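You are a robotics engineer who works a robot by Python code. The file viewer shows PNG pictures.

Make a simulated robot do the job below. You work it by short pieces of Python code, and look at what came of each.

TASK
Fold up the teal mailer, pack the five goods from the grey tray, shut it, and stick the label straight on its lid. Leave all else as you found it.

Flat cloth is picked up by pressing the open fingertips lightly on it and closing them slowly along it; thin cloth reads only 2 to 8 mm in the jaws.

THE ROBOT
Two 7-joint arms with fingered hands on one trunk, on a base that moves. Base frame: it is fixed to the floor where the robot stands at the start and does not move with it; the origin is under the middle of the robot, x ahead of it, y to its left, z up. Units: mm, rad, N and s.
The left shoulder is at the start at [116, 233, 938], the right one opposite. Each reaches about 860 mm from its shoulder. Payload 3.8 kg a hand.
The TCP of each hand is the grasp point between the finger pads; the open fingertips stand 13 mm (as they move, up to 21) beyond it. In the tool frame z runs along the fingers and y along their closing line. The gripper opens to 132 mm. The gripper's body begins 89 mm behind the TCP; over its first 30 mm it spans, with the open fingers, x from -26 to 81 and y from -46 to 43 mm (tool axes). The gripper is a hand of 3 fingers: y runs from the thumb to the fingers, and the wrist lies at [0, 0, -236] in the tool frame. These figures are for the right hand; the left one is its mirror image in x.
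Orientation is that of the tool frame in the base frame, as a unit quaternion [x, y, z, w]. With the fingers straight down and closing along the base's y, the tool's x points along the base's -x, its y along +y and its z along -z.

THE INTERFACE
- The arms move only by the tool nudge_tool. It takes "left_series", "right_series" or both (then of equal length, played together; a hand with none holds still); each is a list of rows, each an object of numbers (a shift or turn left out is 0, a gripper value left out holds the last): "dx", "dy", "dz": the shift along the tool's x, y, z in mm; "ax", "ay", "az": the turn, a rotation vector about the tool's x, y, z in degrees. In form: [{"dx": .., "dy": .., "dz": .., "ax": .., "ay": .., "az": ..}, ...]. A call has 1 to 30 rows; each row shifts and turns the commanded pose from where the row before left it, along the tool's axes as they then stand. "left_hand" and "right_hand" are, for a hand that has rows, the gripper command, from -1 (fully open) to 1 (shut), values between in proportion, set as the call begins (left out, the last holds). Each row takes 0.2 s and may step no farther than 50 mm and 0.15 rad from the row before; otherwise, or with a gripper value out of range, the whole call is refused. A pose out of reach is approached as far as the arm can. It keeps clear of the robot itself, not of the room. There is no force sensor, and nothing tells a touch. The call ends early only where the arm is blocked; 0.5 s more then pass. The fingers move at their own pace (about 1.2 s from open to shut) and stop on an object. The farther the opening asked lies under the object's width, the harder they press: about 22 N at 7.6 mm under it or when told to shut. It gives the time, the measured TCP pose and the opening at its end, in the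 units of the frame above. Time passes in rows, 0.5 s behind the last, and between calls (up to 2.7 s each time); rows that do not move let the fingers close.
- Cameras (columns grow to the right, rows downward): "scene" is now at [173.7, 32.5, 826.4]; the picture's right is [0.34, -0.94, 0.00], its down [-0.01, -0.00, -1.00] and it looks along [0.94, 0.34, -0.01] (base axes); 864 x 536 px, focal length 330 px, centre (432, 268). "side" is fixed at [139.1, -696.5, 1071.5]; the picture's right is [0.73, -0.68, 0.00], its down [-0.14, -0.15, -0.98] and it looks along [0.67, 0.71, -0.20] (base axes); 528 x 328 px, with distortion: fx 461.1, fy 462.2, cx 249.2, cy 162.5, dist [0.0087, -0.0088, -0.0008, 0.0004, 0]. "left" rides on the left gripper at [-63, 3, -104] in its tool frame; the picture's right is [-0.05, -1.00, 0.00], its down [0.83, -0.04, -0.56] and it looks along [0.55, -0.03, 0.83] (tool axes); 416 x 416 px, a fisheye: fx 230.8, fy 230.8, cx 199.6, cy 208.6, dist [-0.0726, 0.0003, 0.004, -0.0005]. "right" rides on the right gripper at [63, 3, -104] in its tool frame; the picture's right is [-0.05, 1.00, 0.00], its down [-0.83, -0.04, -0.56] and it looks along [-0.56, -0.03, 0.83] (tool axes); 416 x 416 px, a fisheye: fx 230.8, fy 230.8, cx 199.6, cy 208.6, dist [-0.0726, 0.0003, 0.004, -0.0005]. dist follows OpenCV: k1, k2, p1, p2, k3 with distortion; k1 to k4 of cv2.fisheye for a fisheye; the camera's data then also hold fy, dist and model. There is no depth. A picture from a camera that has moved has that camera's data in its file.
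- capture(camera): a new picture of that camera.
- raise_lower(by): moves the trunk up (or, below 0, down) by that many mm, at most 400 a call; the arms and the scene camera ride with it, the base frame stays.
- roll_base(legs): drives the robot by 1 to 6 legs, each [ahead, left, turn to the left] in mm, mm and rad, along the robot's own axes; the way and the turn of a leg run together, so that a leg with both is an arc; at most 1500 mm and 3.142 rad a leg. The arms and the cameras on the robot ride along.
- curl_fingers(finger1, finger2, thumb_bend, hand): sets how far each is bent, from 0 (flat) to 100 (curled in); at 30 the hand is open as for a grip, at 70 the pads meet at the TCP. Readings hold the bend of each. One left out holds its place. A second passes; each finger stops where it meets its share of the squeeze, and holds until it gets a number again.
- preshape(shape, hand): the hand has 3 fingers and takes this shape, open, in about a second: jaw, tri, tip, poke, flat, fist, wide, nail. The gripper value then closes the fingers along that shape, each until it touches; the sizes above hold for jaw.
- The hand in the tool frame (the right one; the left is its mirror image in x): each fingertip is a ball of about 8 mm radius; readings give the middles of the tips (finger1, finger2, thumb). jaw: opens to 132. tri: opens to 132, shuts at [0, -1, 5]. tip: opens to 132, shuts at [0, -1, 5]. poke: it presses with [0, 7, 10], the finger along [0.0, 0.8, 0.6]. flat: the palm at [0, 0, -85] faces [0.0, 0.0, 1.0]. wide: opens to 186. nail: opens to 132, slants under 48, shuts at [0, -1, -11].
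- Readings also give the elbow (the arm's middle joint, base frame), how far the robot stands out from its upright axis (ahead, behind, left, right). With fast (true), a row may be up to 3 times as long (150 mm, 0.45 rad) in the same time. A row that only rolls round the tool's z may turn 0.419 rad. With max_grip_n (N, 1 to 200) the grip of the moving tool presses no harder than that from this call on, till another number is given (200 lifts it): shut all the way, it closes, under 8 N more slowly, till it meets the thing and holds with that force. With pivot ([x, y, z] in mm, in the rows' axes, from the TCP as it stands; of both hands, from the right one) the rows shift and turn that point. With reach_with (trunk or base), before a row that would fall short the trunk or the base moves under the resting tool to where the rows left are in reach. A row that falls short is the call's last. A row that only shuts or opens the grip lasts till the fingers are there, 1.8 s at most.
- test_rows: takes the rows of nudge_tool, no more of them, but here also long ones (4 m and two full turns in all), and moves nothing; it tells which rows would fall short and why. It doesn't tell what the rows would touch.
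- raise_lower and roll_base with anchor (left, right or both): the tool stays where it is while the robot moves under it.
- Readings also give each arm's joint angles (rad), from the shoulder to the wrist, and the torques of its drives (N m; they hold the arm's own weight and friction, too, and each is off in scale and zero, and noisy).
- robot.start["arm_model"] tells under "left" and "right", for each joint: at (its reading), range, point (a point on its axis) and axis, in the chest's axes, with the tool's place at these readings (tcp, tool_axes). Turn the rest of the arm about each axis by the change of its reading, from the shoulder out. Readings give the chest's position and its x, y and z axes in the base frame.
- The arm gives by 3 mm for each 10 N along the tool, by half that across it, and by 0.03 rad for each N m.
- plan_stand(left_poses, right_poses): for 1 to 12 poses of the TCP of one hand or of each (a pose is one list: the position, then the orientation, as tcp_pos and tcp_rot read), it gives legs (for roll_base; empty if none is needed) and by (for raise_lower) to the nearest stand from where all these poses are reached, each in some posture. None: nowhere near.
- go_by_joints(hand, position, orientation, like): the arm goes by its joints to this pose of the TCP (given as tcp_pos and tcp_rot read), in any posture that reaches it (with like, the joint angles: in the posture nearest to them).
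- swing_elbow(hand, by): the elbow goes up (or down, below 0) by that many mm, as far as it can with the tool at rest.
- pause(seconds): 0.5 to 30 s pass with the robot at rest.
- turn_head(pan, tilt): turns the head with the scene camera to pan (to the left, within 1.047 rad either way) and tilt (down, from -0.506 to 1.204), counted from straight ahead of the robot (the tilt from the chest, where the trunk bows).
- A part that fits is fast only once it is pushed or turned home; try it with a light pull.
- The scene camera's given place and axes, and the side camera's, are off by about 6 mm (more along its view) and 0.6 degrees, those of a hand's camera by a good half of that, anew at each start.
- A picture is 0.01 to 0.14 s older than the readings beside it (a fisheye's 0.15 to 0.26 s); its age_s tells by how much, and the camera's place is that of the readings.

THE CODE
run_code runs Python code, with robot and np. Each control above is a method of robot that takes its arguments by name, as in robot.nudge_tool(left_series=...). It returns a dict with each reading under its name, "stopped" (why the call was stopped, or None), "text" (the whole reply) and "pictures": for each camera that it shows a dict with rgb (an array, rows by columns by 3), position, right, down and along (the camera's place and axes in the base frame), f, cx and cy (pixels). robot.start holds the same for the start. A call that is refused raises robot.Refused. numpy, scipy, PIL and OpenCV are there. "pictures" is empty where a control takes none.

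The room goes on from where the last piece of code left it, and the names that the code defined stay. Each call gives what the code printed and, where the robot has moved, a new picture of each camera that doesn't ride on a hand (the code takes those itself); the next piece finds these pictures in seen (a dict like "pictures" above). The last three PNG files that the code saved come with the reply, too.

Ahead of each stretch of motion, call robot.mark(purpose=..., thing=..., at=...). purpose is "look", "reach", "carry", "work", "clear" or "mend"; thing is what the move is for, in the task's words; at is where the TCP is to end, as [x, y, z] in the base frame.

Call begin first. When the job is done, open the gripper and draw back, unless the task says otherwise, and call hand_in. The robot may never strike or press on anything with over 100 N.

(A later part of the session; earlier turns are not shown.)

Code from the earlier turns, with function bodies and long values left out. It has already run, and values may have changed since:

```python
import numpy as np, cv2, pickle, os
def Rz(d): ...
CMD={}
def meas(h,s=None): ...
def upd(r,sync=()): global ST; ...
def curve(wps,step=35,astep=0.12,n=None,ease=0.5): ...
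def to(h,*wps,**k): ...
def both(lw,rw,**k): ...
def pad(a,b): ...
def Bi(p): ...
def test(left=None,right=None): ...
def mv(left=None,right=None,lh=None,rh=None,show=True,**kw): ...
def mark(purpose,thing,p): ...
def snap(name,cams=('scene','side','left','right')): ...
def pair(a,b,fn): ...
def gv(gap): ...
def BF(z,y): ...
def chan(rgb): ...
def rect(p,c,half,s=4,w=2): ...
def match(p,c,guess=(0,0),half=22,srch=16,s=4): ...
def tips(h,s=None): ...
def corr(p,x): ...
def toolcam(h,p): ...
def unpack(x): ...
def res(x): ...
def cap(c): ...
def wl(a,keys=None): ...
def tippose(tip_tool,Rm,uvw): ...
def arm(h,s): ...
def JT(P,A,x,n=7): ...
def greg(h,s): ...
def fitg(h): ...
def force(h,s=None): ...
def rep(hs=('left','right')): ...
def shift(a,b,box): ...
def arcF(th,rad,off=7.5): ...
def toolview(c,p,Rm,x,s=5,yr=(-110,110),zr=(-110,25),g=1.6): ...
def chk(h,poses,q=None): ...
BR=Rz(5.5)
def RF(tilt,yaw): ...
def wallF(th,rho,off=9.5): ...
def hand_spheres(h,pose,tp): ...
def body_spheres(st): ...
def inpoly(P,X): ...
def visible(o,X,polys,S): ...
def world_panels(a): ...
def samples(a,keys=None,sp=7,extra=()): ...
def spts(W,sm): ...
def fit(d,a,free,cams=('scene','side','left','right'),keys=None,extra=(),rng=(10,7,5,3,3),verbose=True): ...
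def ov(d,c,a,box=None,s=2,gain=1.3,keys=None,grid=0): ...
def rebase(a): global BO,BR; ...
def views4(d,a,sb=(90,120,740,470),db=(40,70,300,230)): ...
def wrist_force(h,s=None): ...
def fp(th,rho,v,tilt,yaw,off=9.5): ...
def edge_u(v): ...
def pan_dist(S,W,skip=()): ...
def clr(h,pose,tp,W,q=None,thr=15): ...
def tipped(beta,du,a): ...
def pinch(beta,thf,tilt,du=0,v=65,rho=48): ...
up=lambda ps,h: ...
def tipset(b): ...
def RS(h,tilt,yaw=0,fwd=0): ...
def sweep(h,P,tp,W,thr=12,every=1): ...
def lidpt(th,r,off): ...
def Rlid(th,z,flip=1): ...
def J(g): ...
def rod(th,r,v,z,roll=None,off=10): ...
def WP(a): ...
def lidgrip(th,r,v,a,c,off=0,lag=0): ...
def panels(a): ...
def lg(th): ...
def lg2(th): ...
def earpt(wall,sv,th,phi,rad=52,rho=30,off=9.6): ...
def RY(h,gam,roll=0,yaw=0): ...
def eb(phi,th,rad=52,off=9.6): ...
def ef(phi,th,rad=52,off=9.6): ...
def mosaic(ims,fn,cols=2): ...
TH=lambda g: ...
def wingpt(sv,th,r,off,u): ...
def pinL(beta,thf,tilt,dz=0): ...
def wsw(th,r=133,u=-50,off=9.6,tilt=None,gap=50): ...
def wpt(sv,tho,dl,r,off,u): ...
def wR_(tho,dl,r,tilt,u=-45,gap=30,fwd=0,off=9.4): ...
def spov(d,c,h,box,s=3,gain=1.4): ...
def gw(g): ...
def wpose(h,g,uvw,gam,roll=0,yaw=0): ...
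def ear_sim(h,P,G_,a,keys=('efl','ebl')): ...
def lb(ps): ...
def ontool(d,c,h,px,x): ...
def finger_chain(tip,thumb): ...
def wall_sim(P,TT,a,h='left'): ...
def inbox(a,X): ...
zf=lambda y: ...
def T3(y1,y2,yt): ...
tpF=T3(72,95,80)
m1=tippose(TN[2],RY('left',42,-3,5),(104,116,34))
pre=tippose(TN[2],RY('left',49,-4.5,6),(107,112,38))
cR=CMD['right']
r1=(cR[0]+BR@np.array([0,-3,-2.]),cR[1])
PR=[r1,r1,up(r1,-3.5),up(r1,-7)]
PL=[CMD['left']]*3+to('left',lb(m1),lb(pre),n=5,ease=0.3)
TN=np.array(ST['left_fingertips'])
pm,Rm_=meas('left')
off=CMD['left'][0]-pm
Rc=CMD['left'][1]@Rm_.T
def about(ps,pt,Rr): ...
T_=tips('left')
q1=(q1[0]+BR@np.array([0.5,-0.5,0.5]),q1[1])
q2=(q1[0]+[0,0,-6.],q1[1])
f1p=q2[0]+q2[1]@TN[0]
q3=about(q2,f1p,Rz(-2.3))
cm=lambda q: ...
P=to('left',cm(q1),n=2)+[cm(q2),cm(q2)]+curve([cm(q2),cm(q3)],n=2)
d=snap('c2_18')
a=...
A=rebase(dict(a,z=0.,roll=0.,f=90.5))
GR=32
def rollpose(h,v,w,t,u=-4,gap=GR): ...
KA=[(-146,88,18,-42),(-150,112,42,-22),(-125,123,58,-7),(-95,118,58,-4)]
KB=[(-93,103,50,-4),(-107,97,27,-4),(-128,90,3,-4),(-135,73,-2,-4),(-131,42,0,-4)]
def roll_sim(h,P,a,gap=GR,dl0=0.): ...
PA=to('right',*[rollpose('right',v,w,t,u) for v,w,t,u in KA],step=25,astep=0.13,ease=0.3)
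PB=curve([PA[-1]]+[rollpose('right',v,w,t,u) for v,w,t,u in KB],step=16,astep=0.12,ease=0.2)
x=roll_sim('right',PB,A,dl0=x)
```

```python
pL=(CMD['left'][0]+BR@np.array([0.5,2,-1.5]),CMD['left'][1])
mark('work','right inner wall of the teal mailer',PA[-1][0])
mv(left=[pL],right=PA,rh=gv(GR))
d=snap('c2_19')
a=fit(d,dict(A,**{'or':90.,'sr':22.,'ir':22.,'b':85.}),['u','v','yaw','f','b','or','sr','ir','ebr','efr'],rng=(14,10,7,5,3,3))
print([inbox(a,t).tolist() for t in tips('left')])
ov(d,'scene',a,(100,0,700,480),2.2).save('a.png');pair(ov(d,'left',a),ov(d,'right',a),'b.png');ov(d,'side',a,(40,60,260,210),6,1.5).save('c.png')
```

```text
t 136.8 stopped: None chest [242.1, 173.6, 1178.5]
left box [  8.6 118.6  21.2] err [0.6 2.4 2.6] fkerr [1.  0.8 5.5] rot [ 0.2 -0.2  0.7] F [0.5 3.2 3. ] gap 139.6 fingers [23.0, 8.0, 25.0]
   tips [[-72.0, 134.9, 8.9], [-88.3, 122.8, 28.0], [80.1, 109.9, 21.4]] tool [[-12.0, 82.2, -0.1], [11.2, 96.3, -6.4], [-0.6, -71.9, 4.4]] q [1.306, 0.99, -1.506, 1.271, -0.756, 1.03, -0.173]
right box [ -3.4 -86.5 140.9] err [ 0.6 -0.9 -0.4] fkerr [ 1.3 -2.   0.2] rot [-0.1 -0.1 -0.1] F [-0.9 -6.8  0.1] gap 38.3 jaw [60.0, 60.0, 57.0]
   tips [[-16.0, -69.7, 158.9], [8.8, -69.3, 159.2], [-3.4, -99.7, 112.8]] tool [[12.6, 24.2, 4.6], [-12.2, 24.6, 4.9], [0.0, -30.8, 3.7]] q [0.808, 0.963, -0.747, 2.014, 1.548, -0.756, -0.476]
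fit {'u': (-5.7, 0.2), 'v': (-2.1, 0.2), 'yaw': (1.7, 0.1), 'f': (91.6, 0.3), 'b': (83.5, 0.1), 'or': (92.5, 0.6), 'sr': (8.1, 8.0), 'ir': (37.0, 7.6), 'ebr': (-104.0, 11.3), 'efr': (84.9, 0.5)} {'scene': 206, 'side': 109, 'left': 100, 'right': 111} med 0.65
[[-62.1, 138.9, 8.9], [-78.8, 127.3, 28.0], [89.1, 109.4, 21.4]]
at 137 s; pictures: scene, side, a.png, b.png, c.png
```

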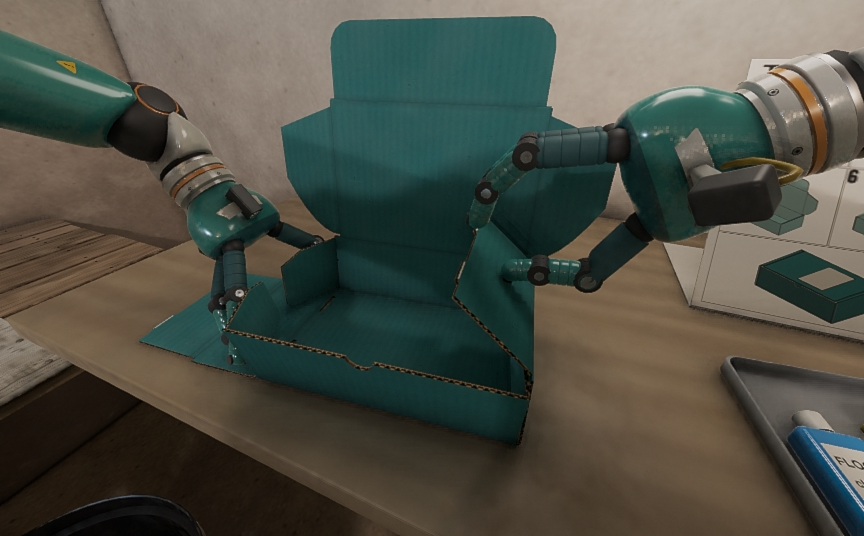

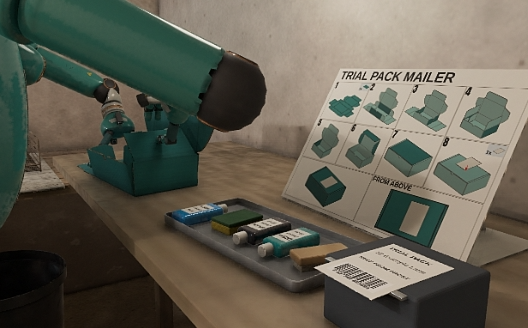

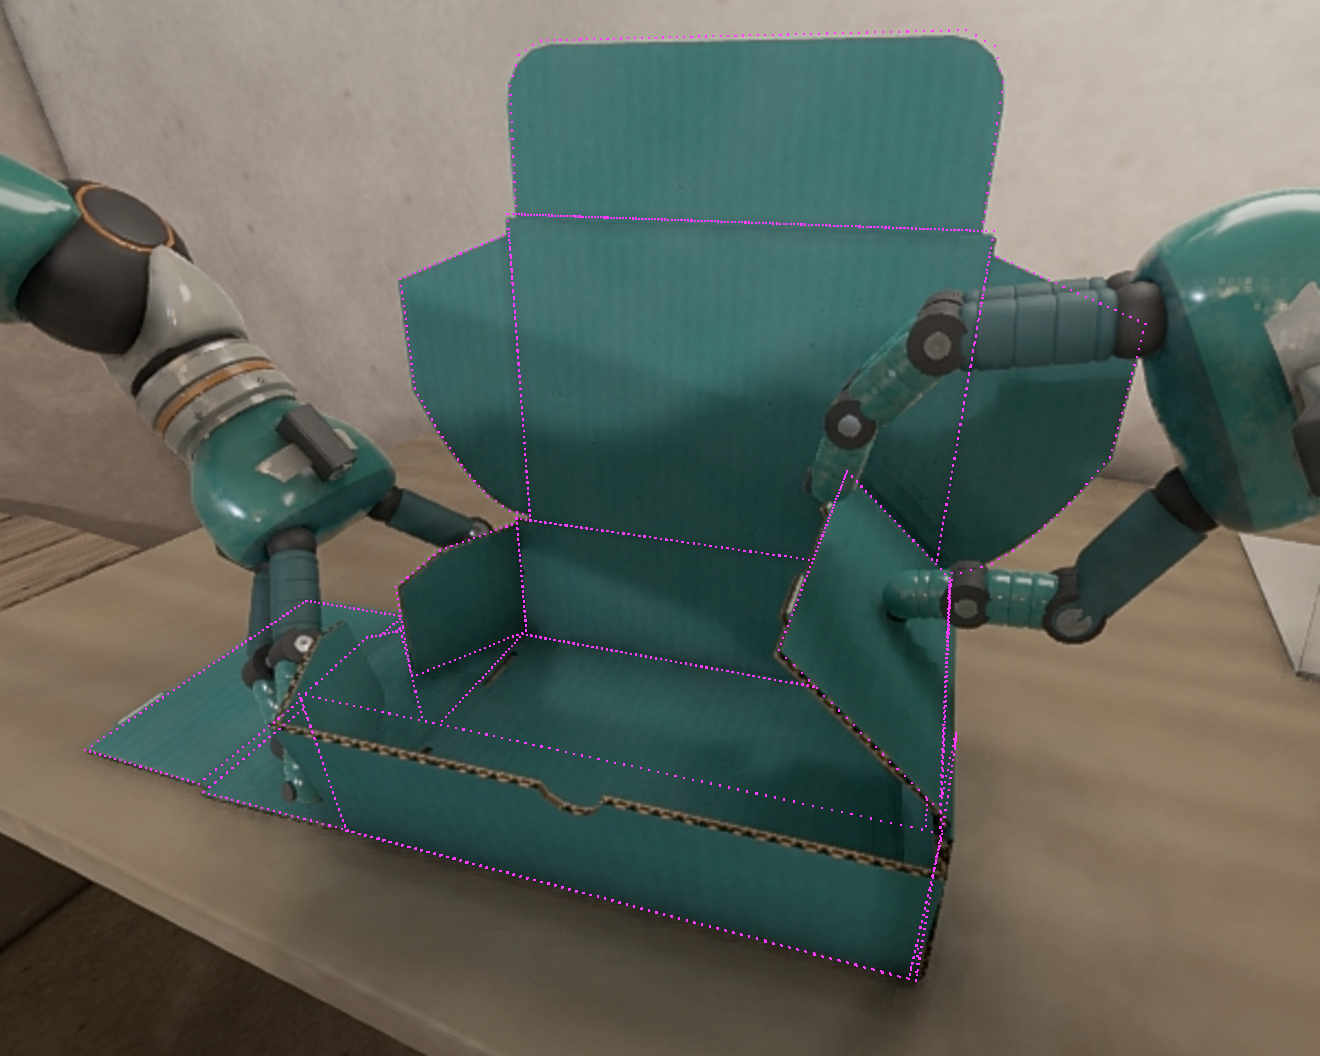

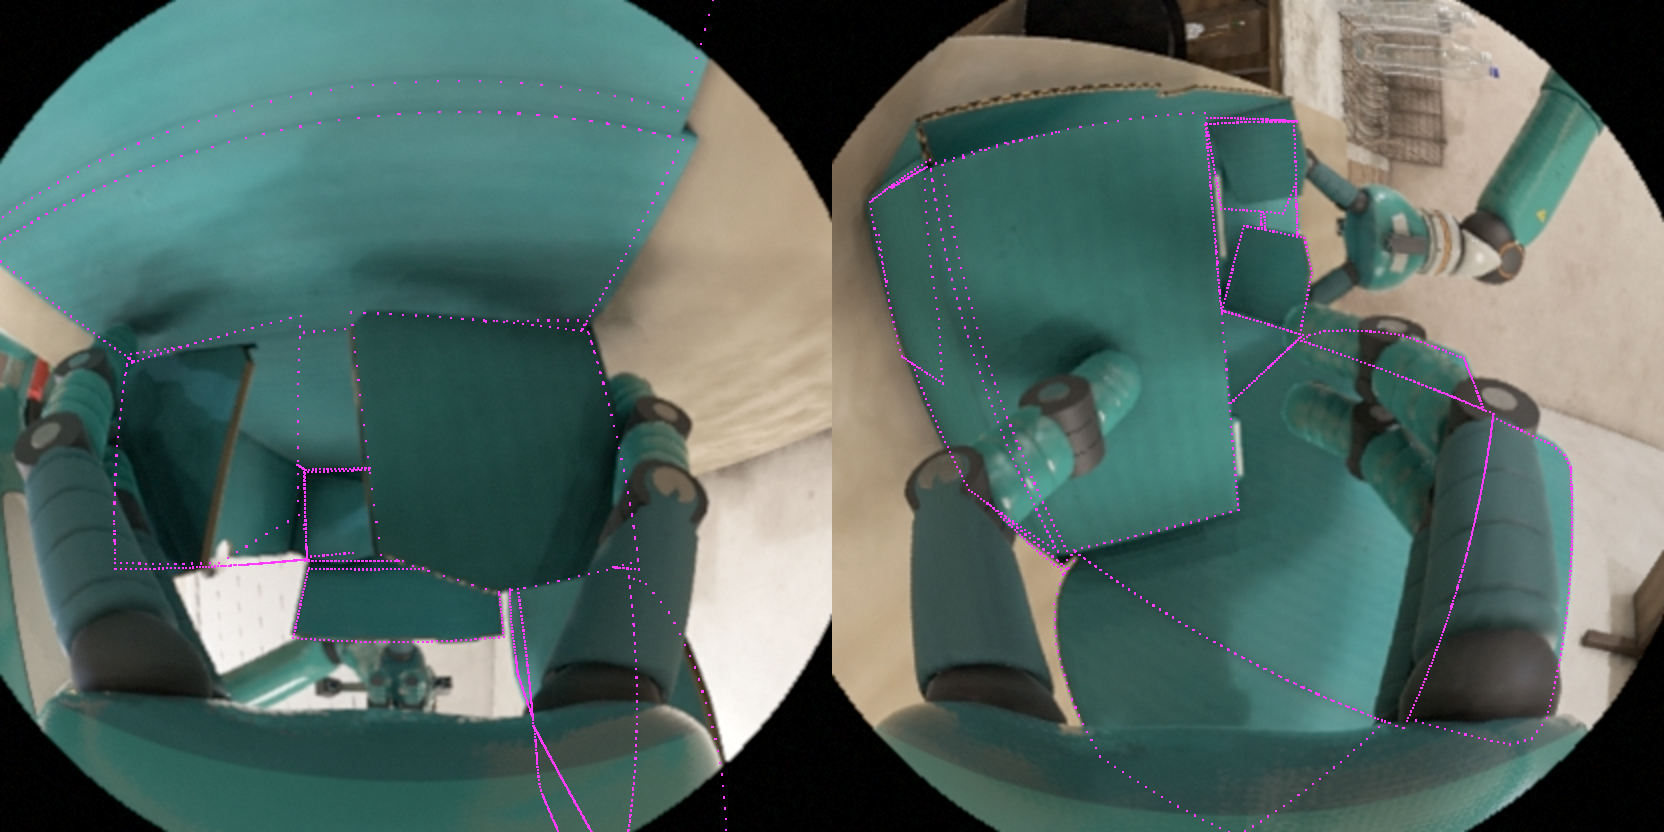

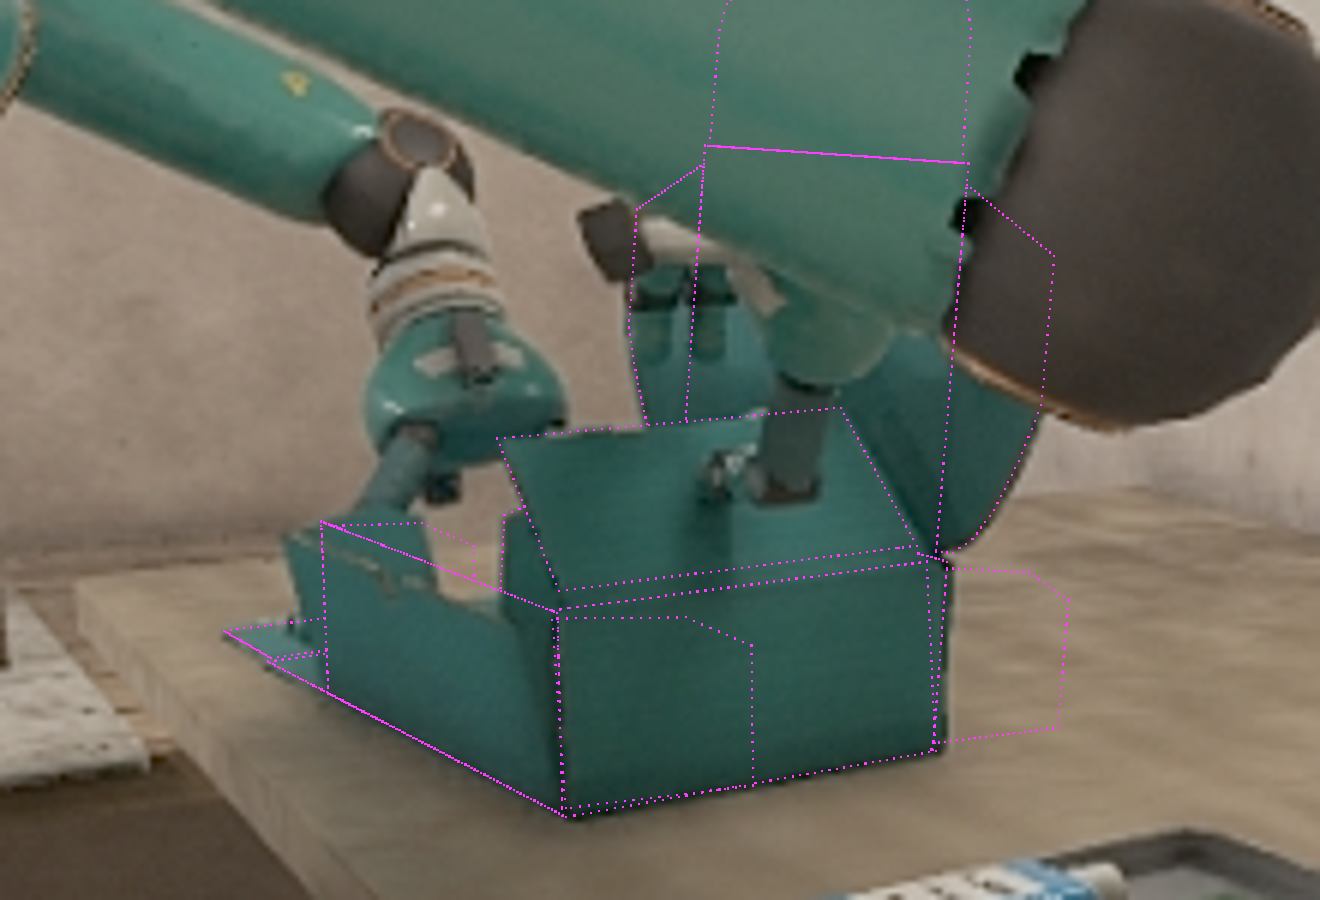

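```python
a=fit(d,dict(a,f=77.,ebr=90.,efr=90.,efl=66.,sr=22.,ir=22.,lid=-0.5),['u','v','yaw','f','b','or','ir','efl','ebl','roll','z'],rng=(10,7,5,3,3))
print([inbox(a,t).tolist() for t in tips('left')],[inbox(a,t).tolist() for t in tips('right')])
print(clr('left',meas('left'),ST['left_fingertips'],WP(a),None,10))
print(ST['text'])
ov(d,'scene',a,(130,170,400,410),5).save('a.png');pair(ov(d,'left',a),ov(d,'right',a),'b.png');ov(d,'scene',a,(420,220,600,460),5).save('c.png')
```

```text
fit {'u': (-4.9, 0.2), 'v': (-1.2, 0.2), 'yaw': (1.8, 0.1), 'f': (79.0, 0.2), 'b': (83.8, 0.1), 'or': (93.4, 0.3), 'ir': (19.6, 0.6), 'efl': (68.6, 0.3), 'ebl': (68.3, 0.5), 'roll': (0.3, 0.1), 'z': (-1.9, 0.1)} {'scene': 234, 'side': 146, 'left': 123, 'right': 121} med 0.56
[[-62.8, 138.2, 10.1], [-79.4, 126.7, 29.2], [88.4, 108.5, 22.7]] [[-13.3, -67.3, 161.1], [11.5, -67.7, 161.4], [-1.6, -98.0, 115.2]]
{'f': (np.float64(-0.3), 'f2.14'), 'efl': (np.float64(-2.1), 'f2.14'), 'b': (np.float64(-2.2), 'th.9'), 'ebl': (np.float64(-2.2), 'th.9'), 'ol': (np.float64(-0.8), 'f1.14'), 'table': (np.float64(0.6), 'f1.14')}
t: 136.8
left_tcp_pos: [724.7, 387.7, 821.4]
left_tcp_rot: [-0.581, 0.736, -0.238, -0.254]
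left_finger_gap: 139.6
left_shape: fingers
left_bend: [23.0, 8.0, 25.0]
left_fingertips: [[-12.0, 82.2, -0.1], [11.2, 96.3, -6.4], [-0.6, -71.9, 4.4]]
left_joint angles: [1.306, 0.99, -1.506, 1.271, -0.756, 1.03, -0.173]
left_joint torques: [14.06, 5.26, 5.67, 1.12, 0.55, 0.2, -0.18]
left_elbow: [496.7, 631.7, 1132.0]
right_tcp_pos: [686.9, 185.7, 941.1]
right_tcp_rot: [0.056, 0.873, 0.483, 0.032]
right_finger_gap: 38.3
right_shape: jaw
right_bend: [60.0, 60.0, 57.0]
right_fingertips: [[12.6, 24.2, 4.6], [-12.2, 24.6, 4.9], [0.0, -30.8, 3.7]]
right_joint angles: [0.808, 0.963, -0.747, 2.014, 1.548, -0.756, -0.476]
right_joint torques: [11.29, 5.24, 6.13, 2.25, 0.25, 1.01, 0.02]
right_elbow: [505.8, -266.5, 1040.7]
left joints allow a turn about the tool's z of: [2.967, -3.84]
right joints allow a turn about the tool's z of: [3.491, -2.443]
trunk travel left (down, up): [-474.0, 7.0]
robot x, y, heading: [254.3, 178.1, 0.092]
stands out: [576.0, 280.0, 506.0, 540.0]
chest position: [242.1, 173.6, 1178.5]
chest axes: [[0.9831, 0.091, -0.1588], [-0.0922, 0.9957, 0.0001], [0.1581, 0.0145, 0.9873]]
head pan, tilt: [0.082, 0.548]
at 137 s; pictures: a.png, b.png, c.png
```

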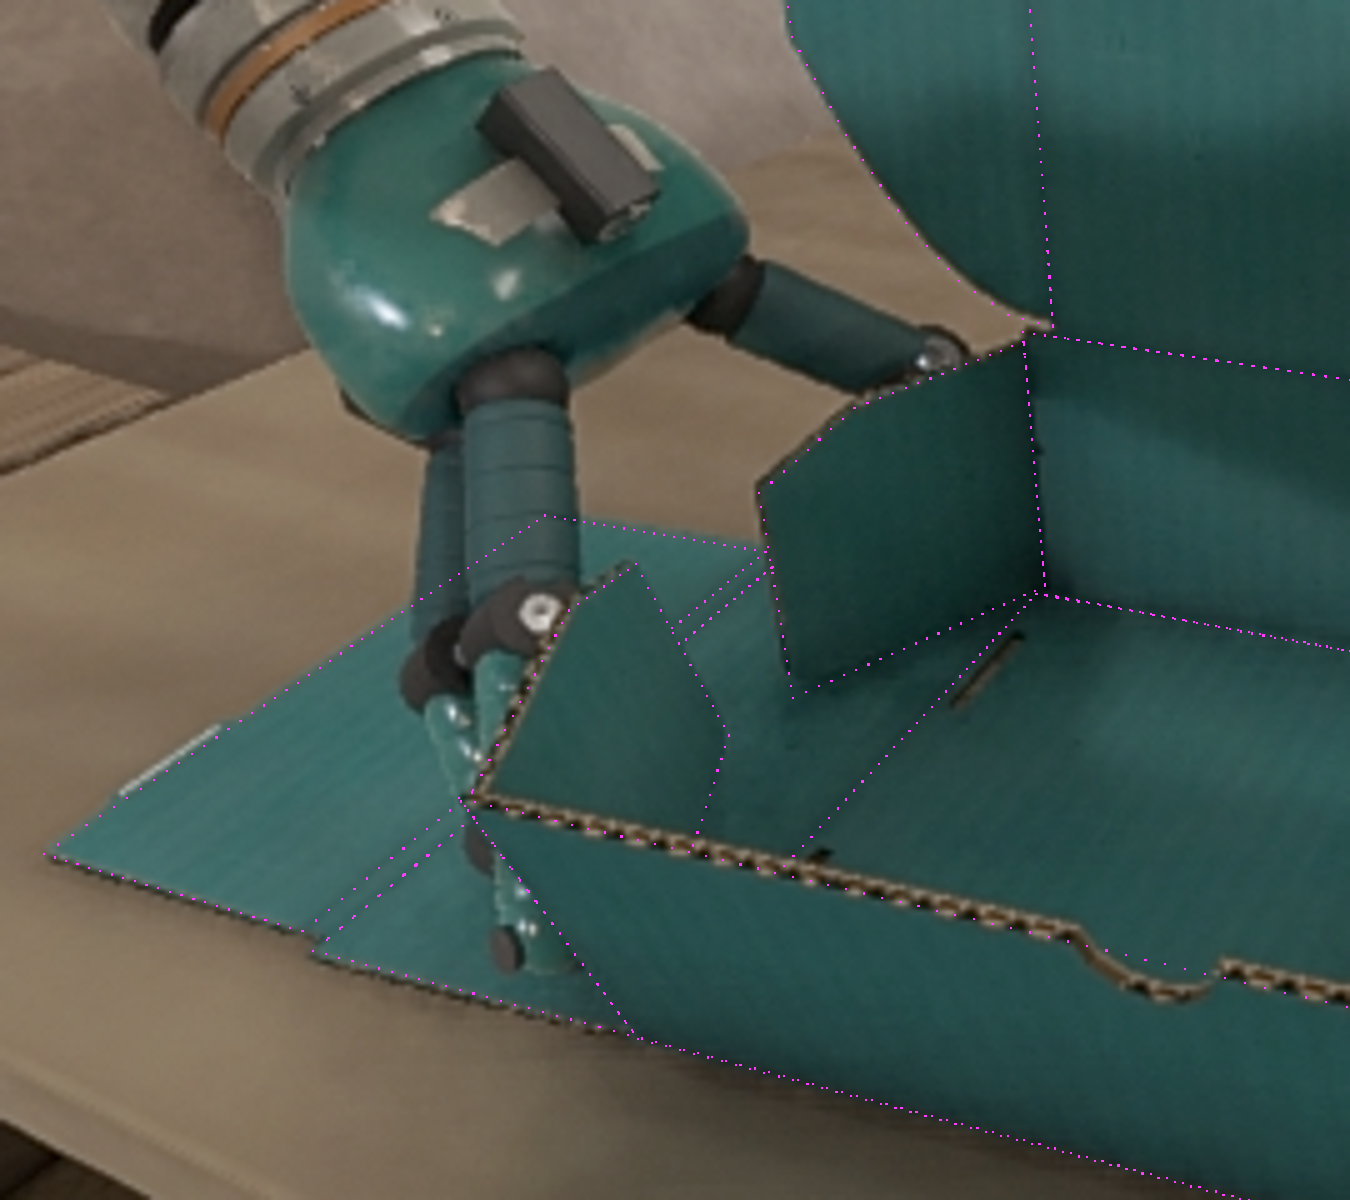

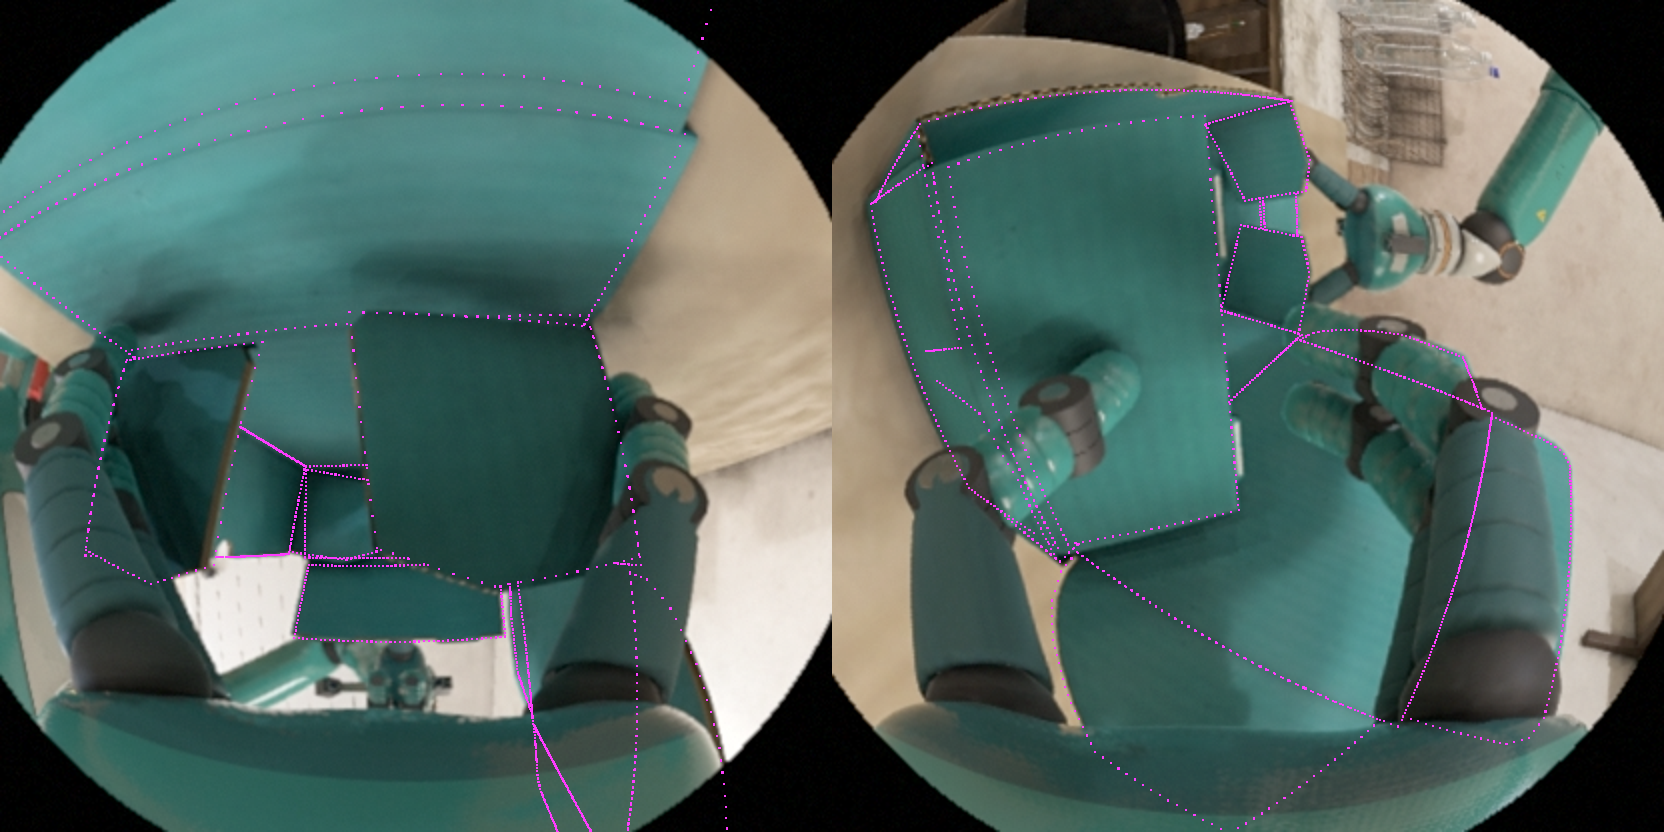

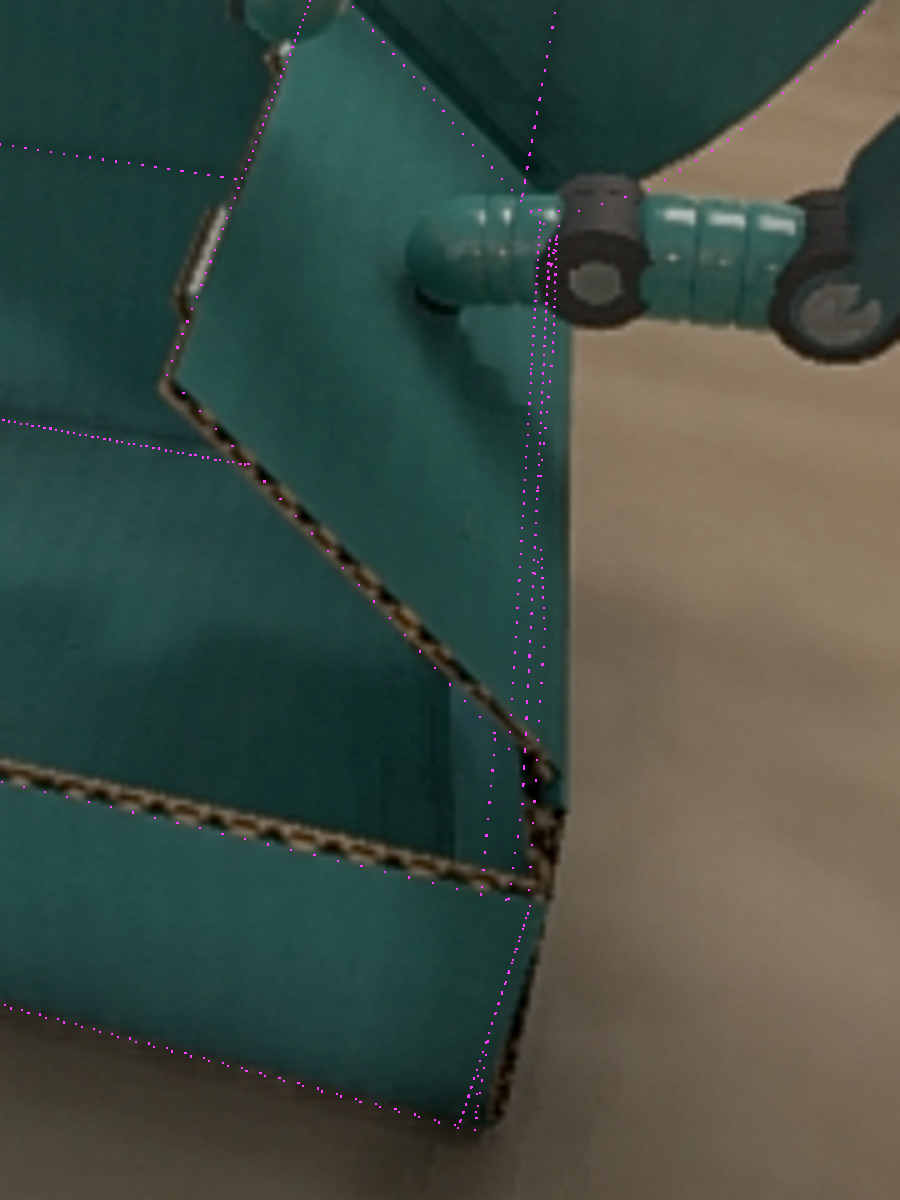

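```python
A=rebase(dict(a,z=0.,roll=0.))
mark('mend','front wall of the teal mailer',CMD['left'][0])
upd(robot.curl_fingers(finger2=15,hand='left'));rep()
d=snap('c2_20')
a=fit(d,dict(A,f=83.),['u','v','yaw','f','b','or','ir','efl','ebl','z'],rng=(10,7,5,3,3))
print([inbox(a,t).tolist() for t in tips('left')],[inbox(a,t).tolist() for t in tips('right')])
ov(d,'scene',a,(130,170,600,460),3.2).save('a.png');pair(ov(d,'left',a),ov(d,'right',a),'b.png')
```

```text
BO [696.22 270.55 800.2 ] yaw -5.45
t 138.3 stopped: None chest [242.2, 173.8, 1178.5]
left box [ 15.1 118.7  22.7] err [-1.5  1.8  4.1] fkerr [1.2 0.7 4.3] rot [ 0.2 -0.6  0.4] F [1.1 3.1 1.3] gap 138.9 fingers [24.0, 9.0, 25.0]
   tips [[-63.7, 139.3, 12.0], [-80.3, 125.7, 29.0], [86.2, 107.4, 23.3]] tool [[-11.9, 81.2, -2.5], [11.6, 95.0, -5.9], [-0.6, -71.9, 4.4]] q [1.302, 0.991, -1.504, 1.274, -0.757, 1.023, -0.18]
right box [ -1.4 -84.9 141.1] err [ 0.4 -0.4 -0.2] fkerr [ 0.8 -1.7  0.5] rot [-0.1 -0.1 -0.3] F [ 0.  -5.5  1.8] gap 39.2 jaw [60.0, 60.0, 56.0]
   tips [[-13.4, -67.7, 159.1], [11.4, -68.1, 159.4], [-1.8, -98.1, 113.0]] tool [[12.6, 24.2, 4.6], [-12.2, 24.6, 4.9], [0.0, -30.8, 3.7]] q [0.808, 0.963, -0.747, 2.016, 1.546, -0.756, -0.475]
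fit {'u': (-1.2, 0.1), 'v': (-0.5, 0.2), 'yaw': (-0.1, 0.0), 'f': (80.9, 0.2), 'b': (83.4, 0.1), 'or': (91.6, 0.2), 'ir': (25.9, 0.5), 'efl': (67.7, 0.4), 'ebl': (67.0, 0.6), 'z': (-0.4, 0.1)} {'scene': 222, 'side': 138, 'left': 129, 'right': 120} med 0.57
[[-62.8, 139.7, 12.4], [-79.5, 126.0, 29.4], [87.1, 108.1, 23.7]] [[-12.1, -67.2, 159.6], [12.7, -67.6, 159.8], [-0.4, -97.6, 113.5]]
at 139 s; pictures: scene, side, a.png, b.png
```

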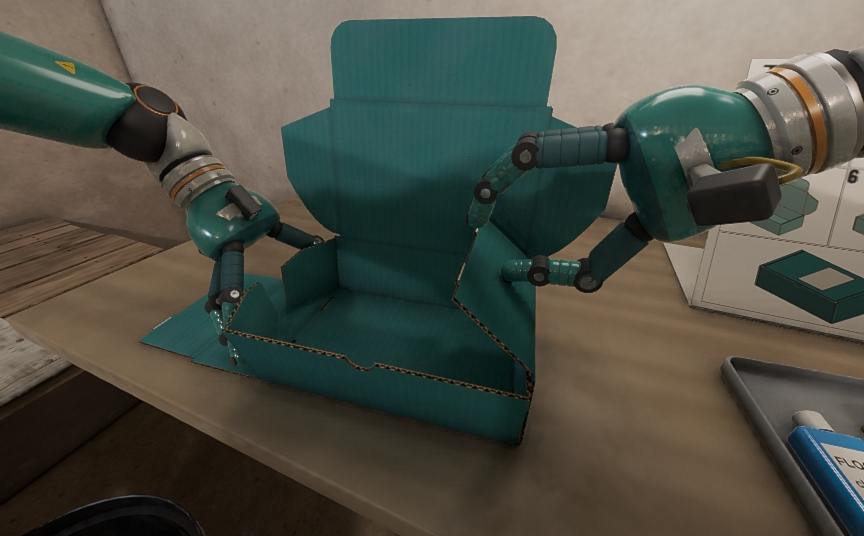

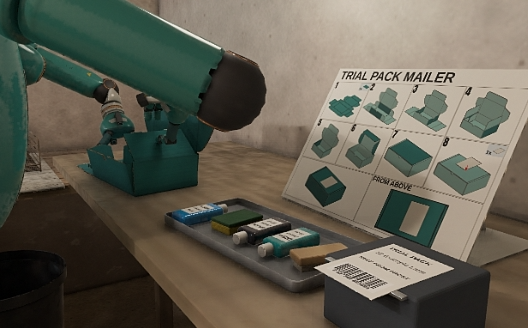

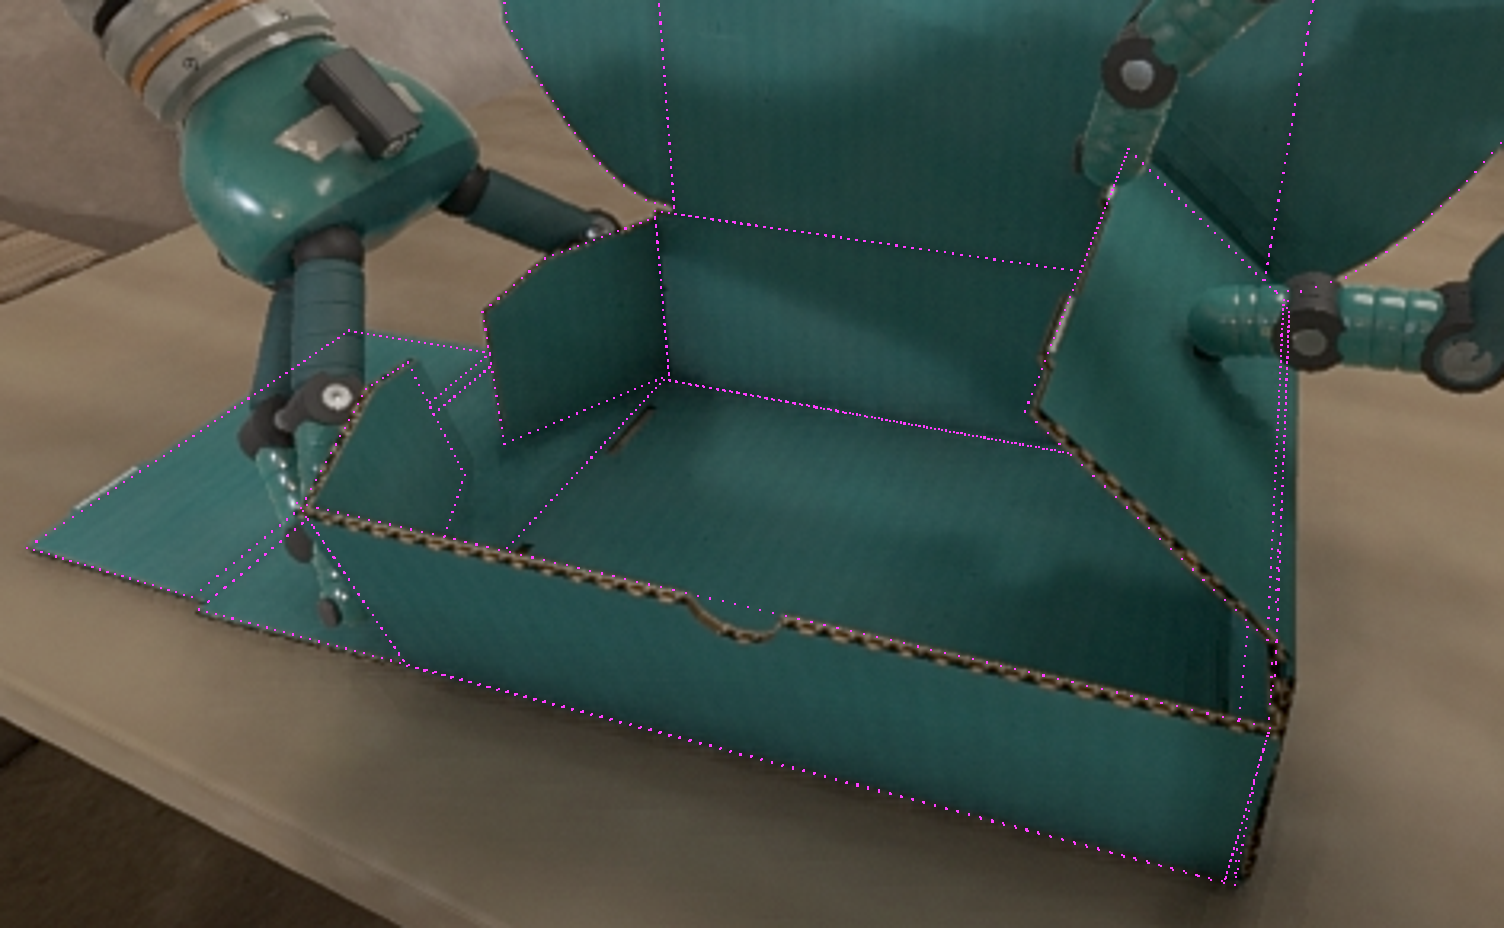

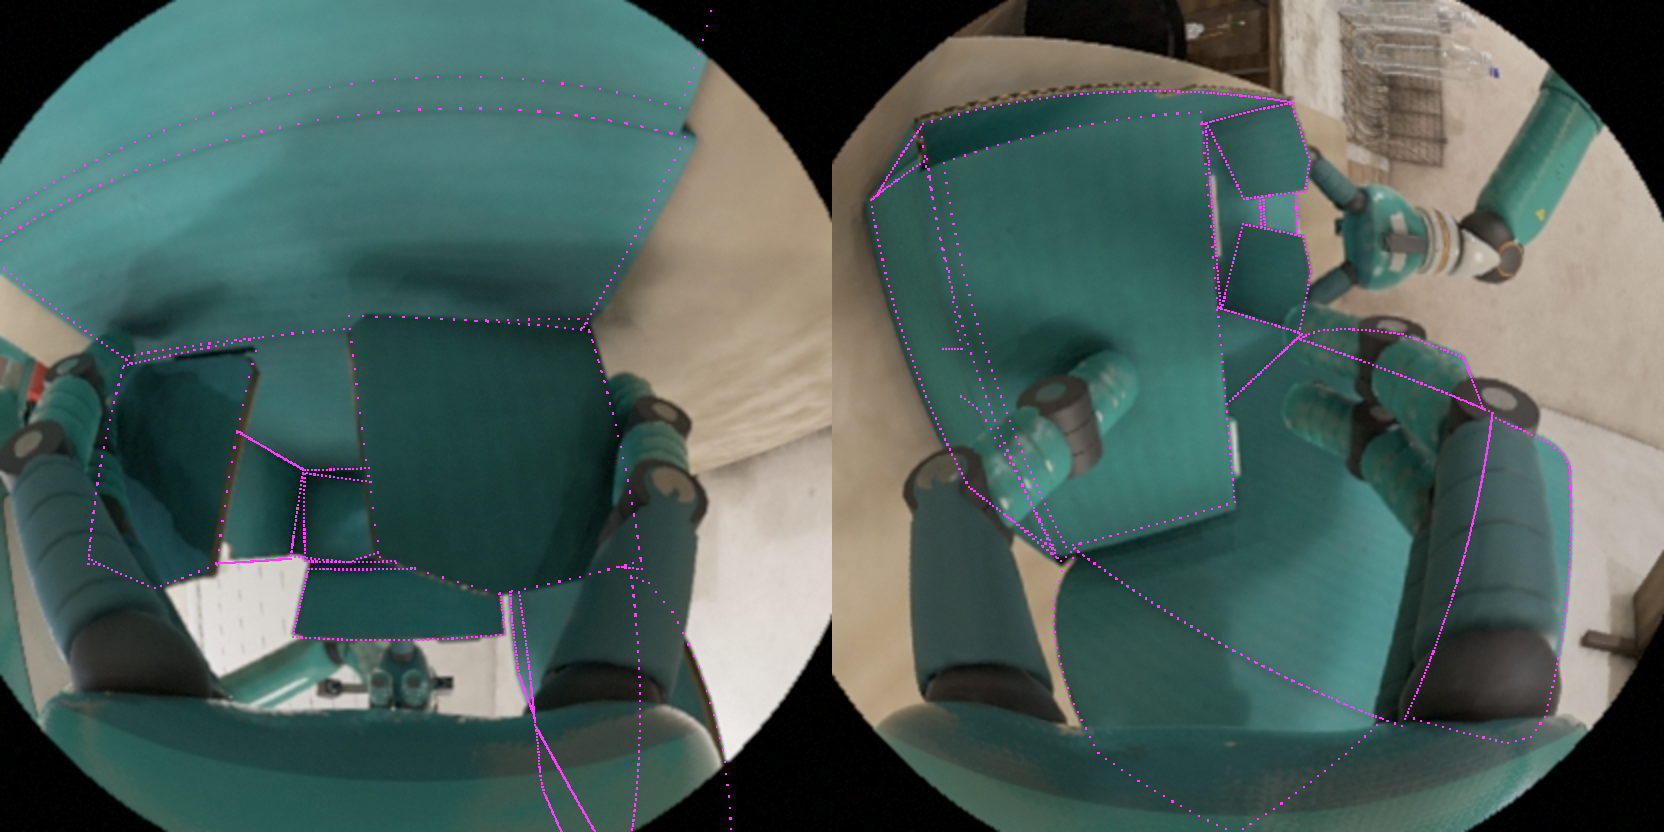

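```python
A=rebase(dict(a,z=0.,roll=0.))
PB=to('right',*[rollpose('right',v,w,t,u) for v,w,t,u in KB],step=16,astep=0.12,ease=0.2)
pL=up(CMD['left'],-3)
mark('work','right inner wall of the teal mailer',PB[-1][0])
mv(left=[pL],right=PB)
d=snap('c2_21')
a=fit(d,dict(A,**{'or':89.,'sr':72.,'ir':74.}),['u','v','yaw','f','b','or','ir','efl','ebl','z'],rng=(14,10,7,5,3,3))
print([inbox(a,t).tolist() for t in tips('left')],[inbox(a,t).tolist() for t in tips('right')])
ov(d,'scene',a,(130,170,650,480),3).save('a.png');pair(ov(d,'left',a),ov(d,'right',a),'b.png');ov(d,'side',a,(40,60,260,210),6,1.5).save('c.png')
```

```text
BO [695.02 270.17 800.2 ] yaw -5.57
t 142.0 stopped: None chest [242.2, 173.8, 1178.5]
left box [ 17.8 117.5  18.7] err [0.4 0.  3.1] fkerr [0.7 0.3 5.4] rot [ 0.4 -0.1  0.7] F [0.7 0.8 4.6] gap 138.6 fingers [23.0, 10.0, 25.0]
   tips [[-62.3, 139.0, 9.5], [-77.6, 123.8, 25.7], [89.1, 106.7, 18.7]] tool [[-12.2, 82.5, -4.0], [11.6, 95.0, -5.9], [-0.6, -71.9, 4.4]] q [1.302, 0.984, -1.506, 1.264, -0.756, 1.031, -0.176]
right box [  -3.6 -107.6   47. ] err [ 0.4 -1.3  0.6] fkerr [-0.  -1.3  1.3] rot [-0.2 -0.   0.1] F [-0.4  1.   1.8] gap 37.7 jaw [55.0, 55.0, 60.0]
   tips [[-15.2, -75.4, 40.4], [8.0, -76.0, 40.0], [-3.7, -133.4, 43.6]] tool [[11.6, 32.3, 6.5], [-11.6, 31.6, 6.9], [0.1, -25.8, 3.5]] q [1.332, 0.632, -1.216, 1.726, 1.297, -1.546, -0.045]
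fit {'u': (0.5, 0.1), 'v': (-0.8, 0.3), 'yaw': (0.2, 0.0), 'f': (84.9, 0.3), 'b': (83.9, 0.1), 'or': (89.0, 0.4), 'ir': (69.3, 0.3), 'efl': (69.9, 0.4), 'ebl': (67.6, 0.5), 'z': (-0.6, 0.2)} {'scene': 187, 'side': 129, 'left': 86, 'right': 50} med 0.61
[[-62.4, 139.9, 10.1], [-77.7, 124.8, 26.3], [88.9, 107.2, 19.3]] [[-16.0, -74.6, 41.0], [7.2, -75.3, 40.6], [-4.6, -132.7, 44.2]]
at 142 s; pictures: scene, side, a.png, b.png, c.png
```

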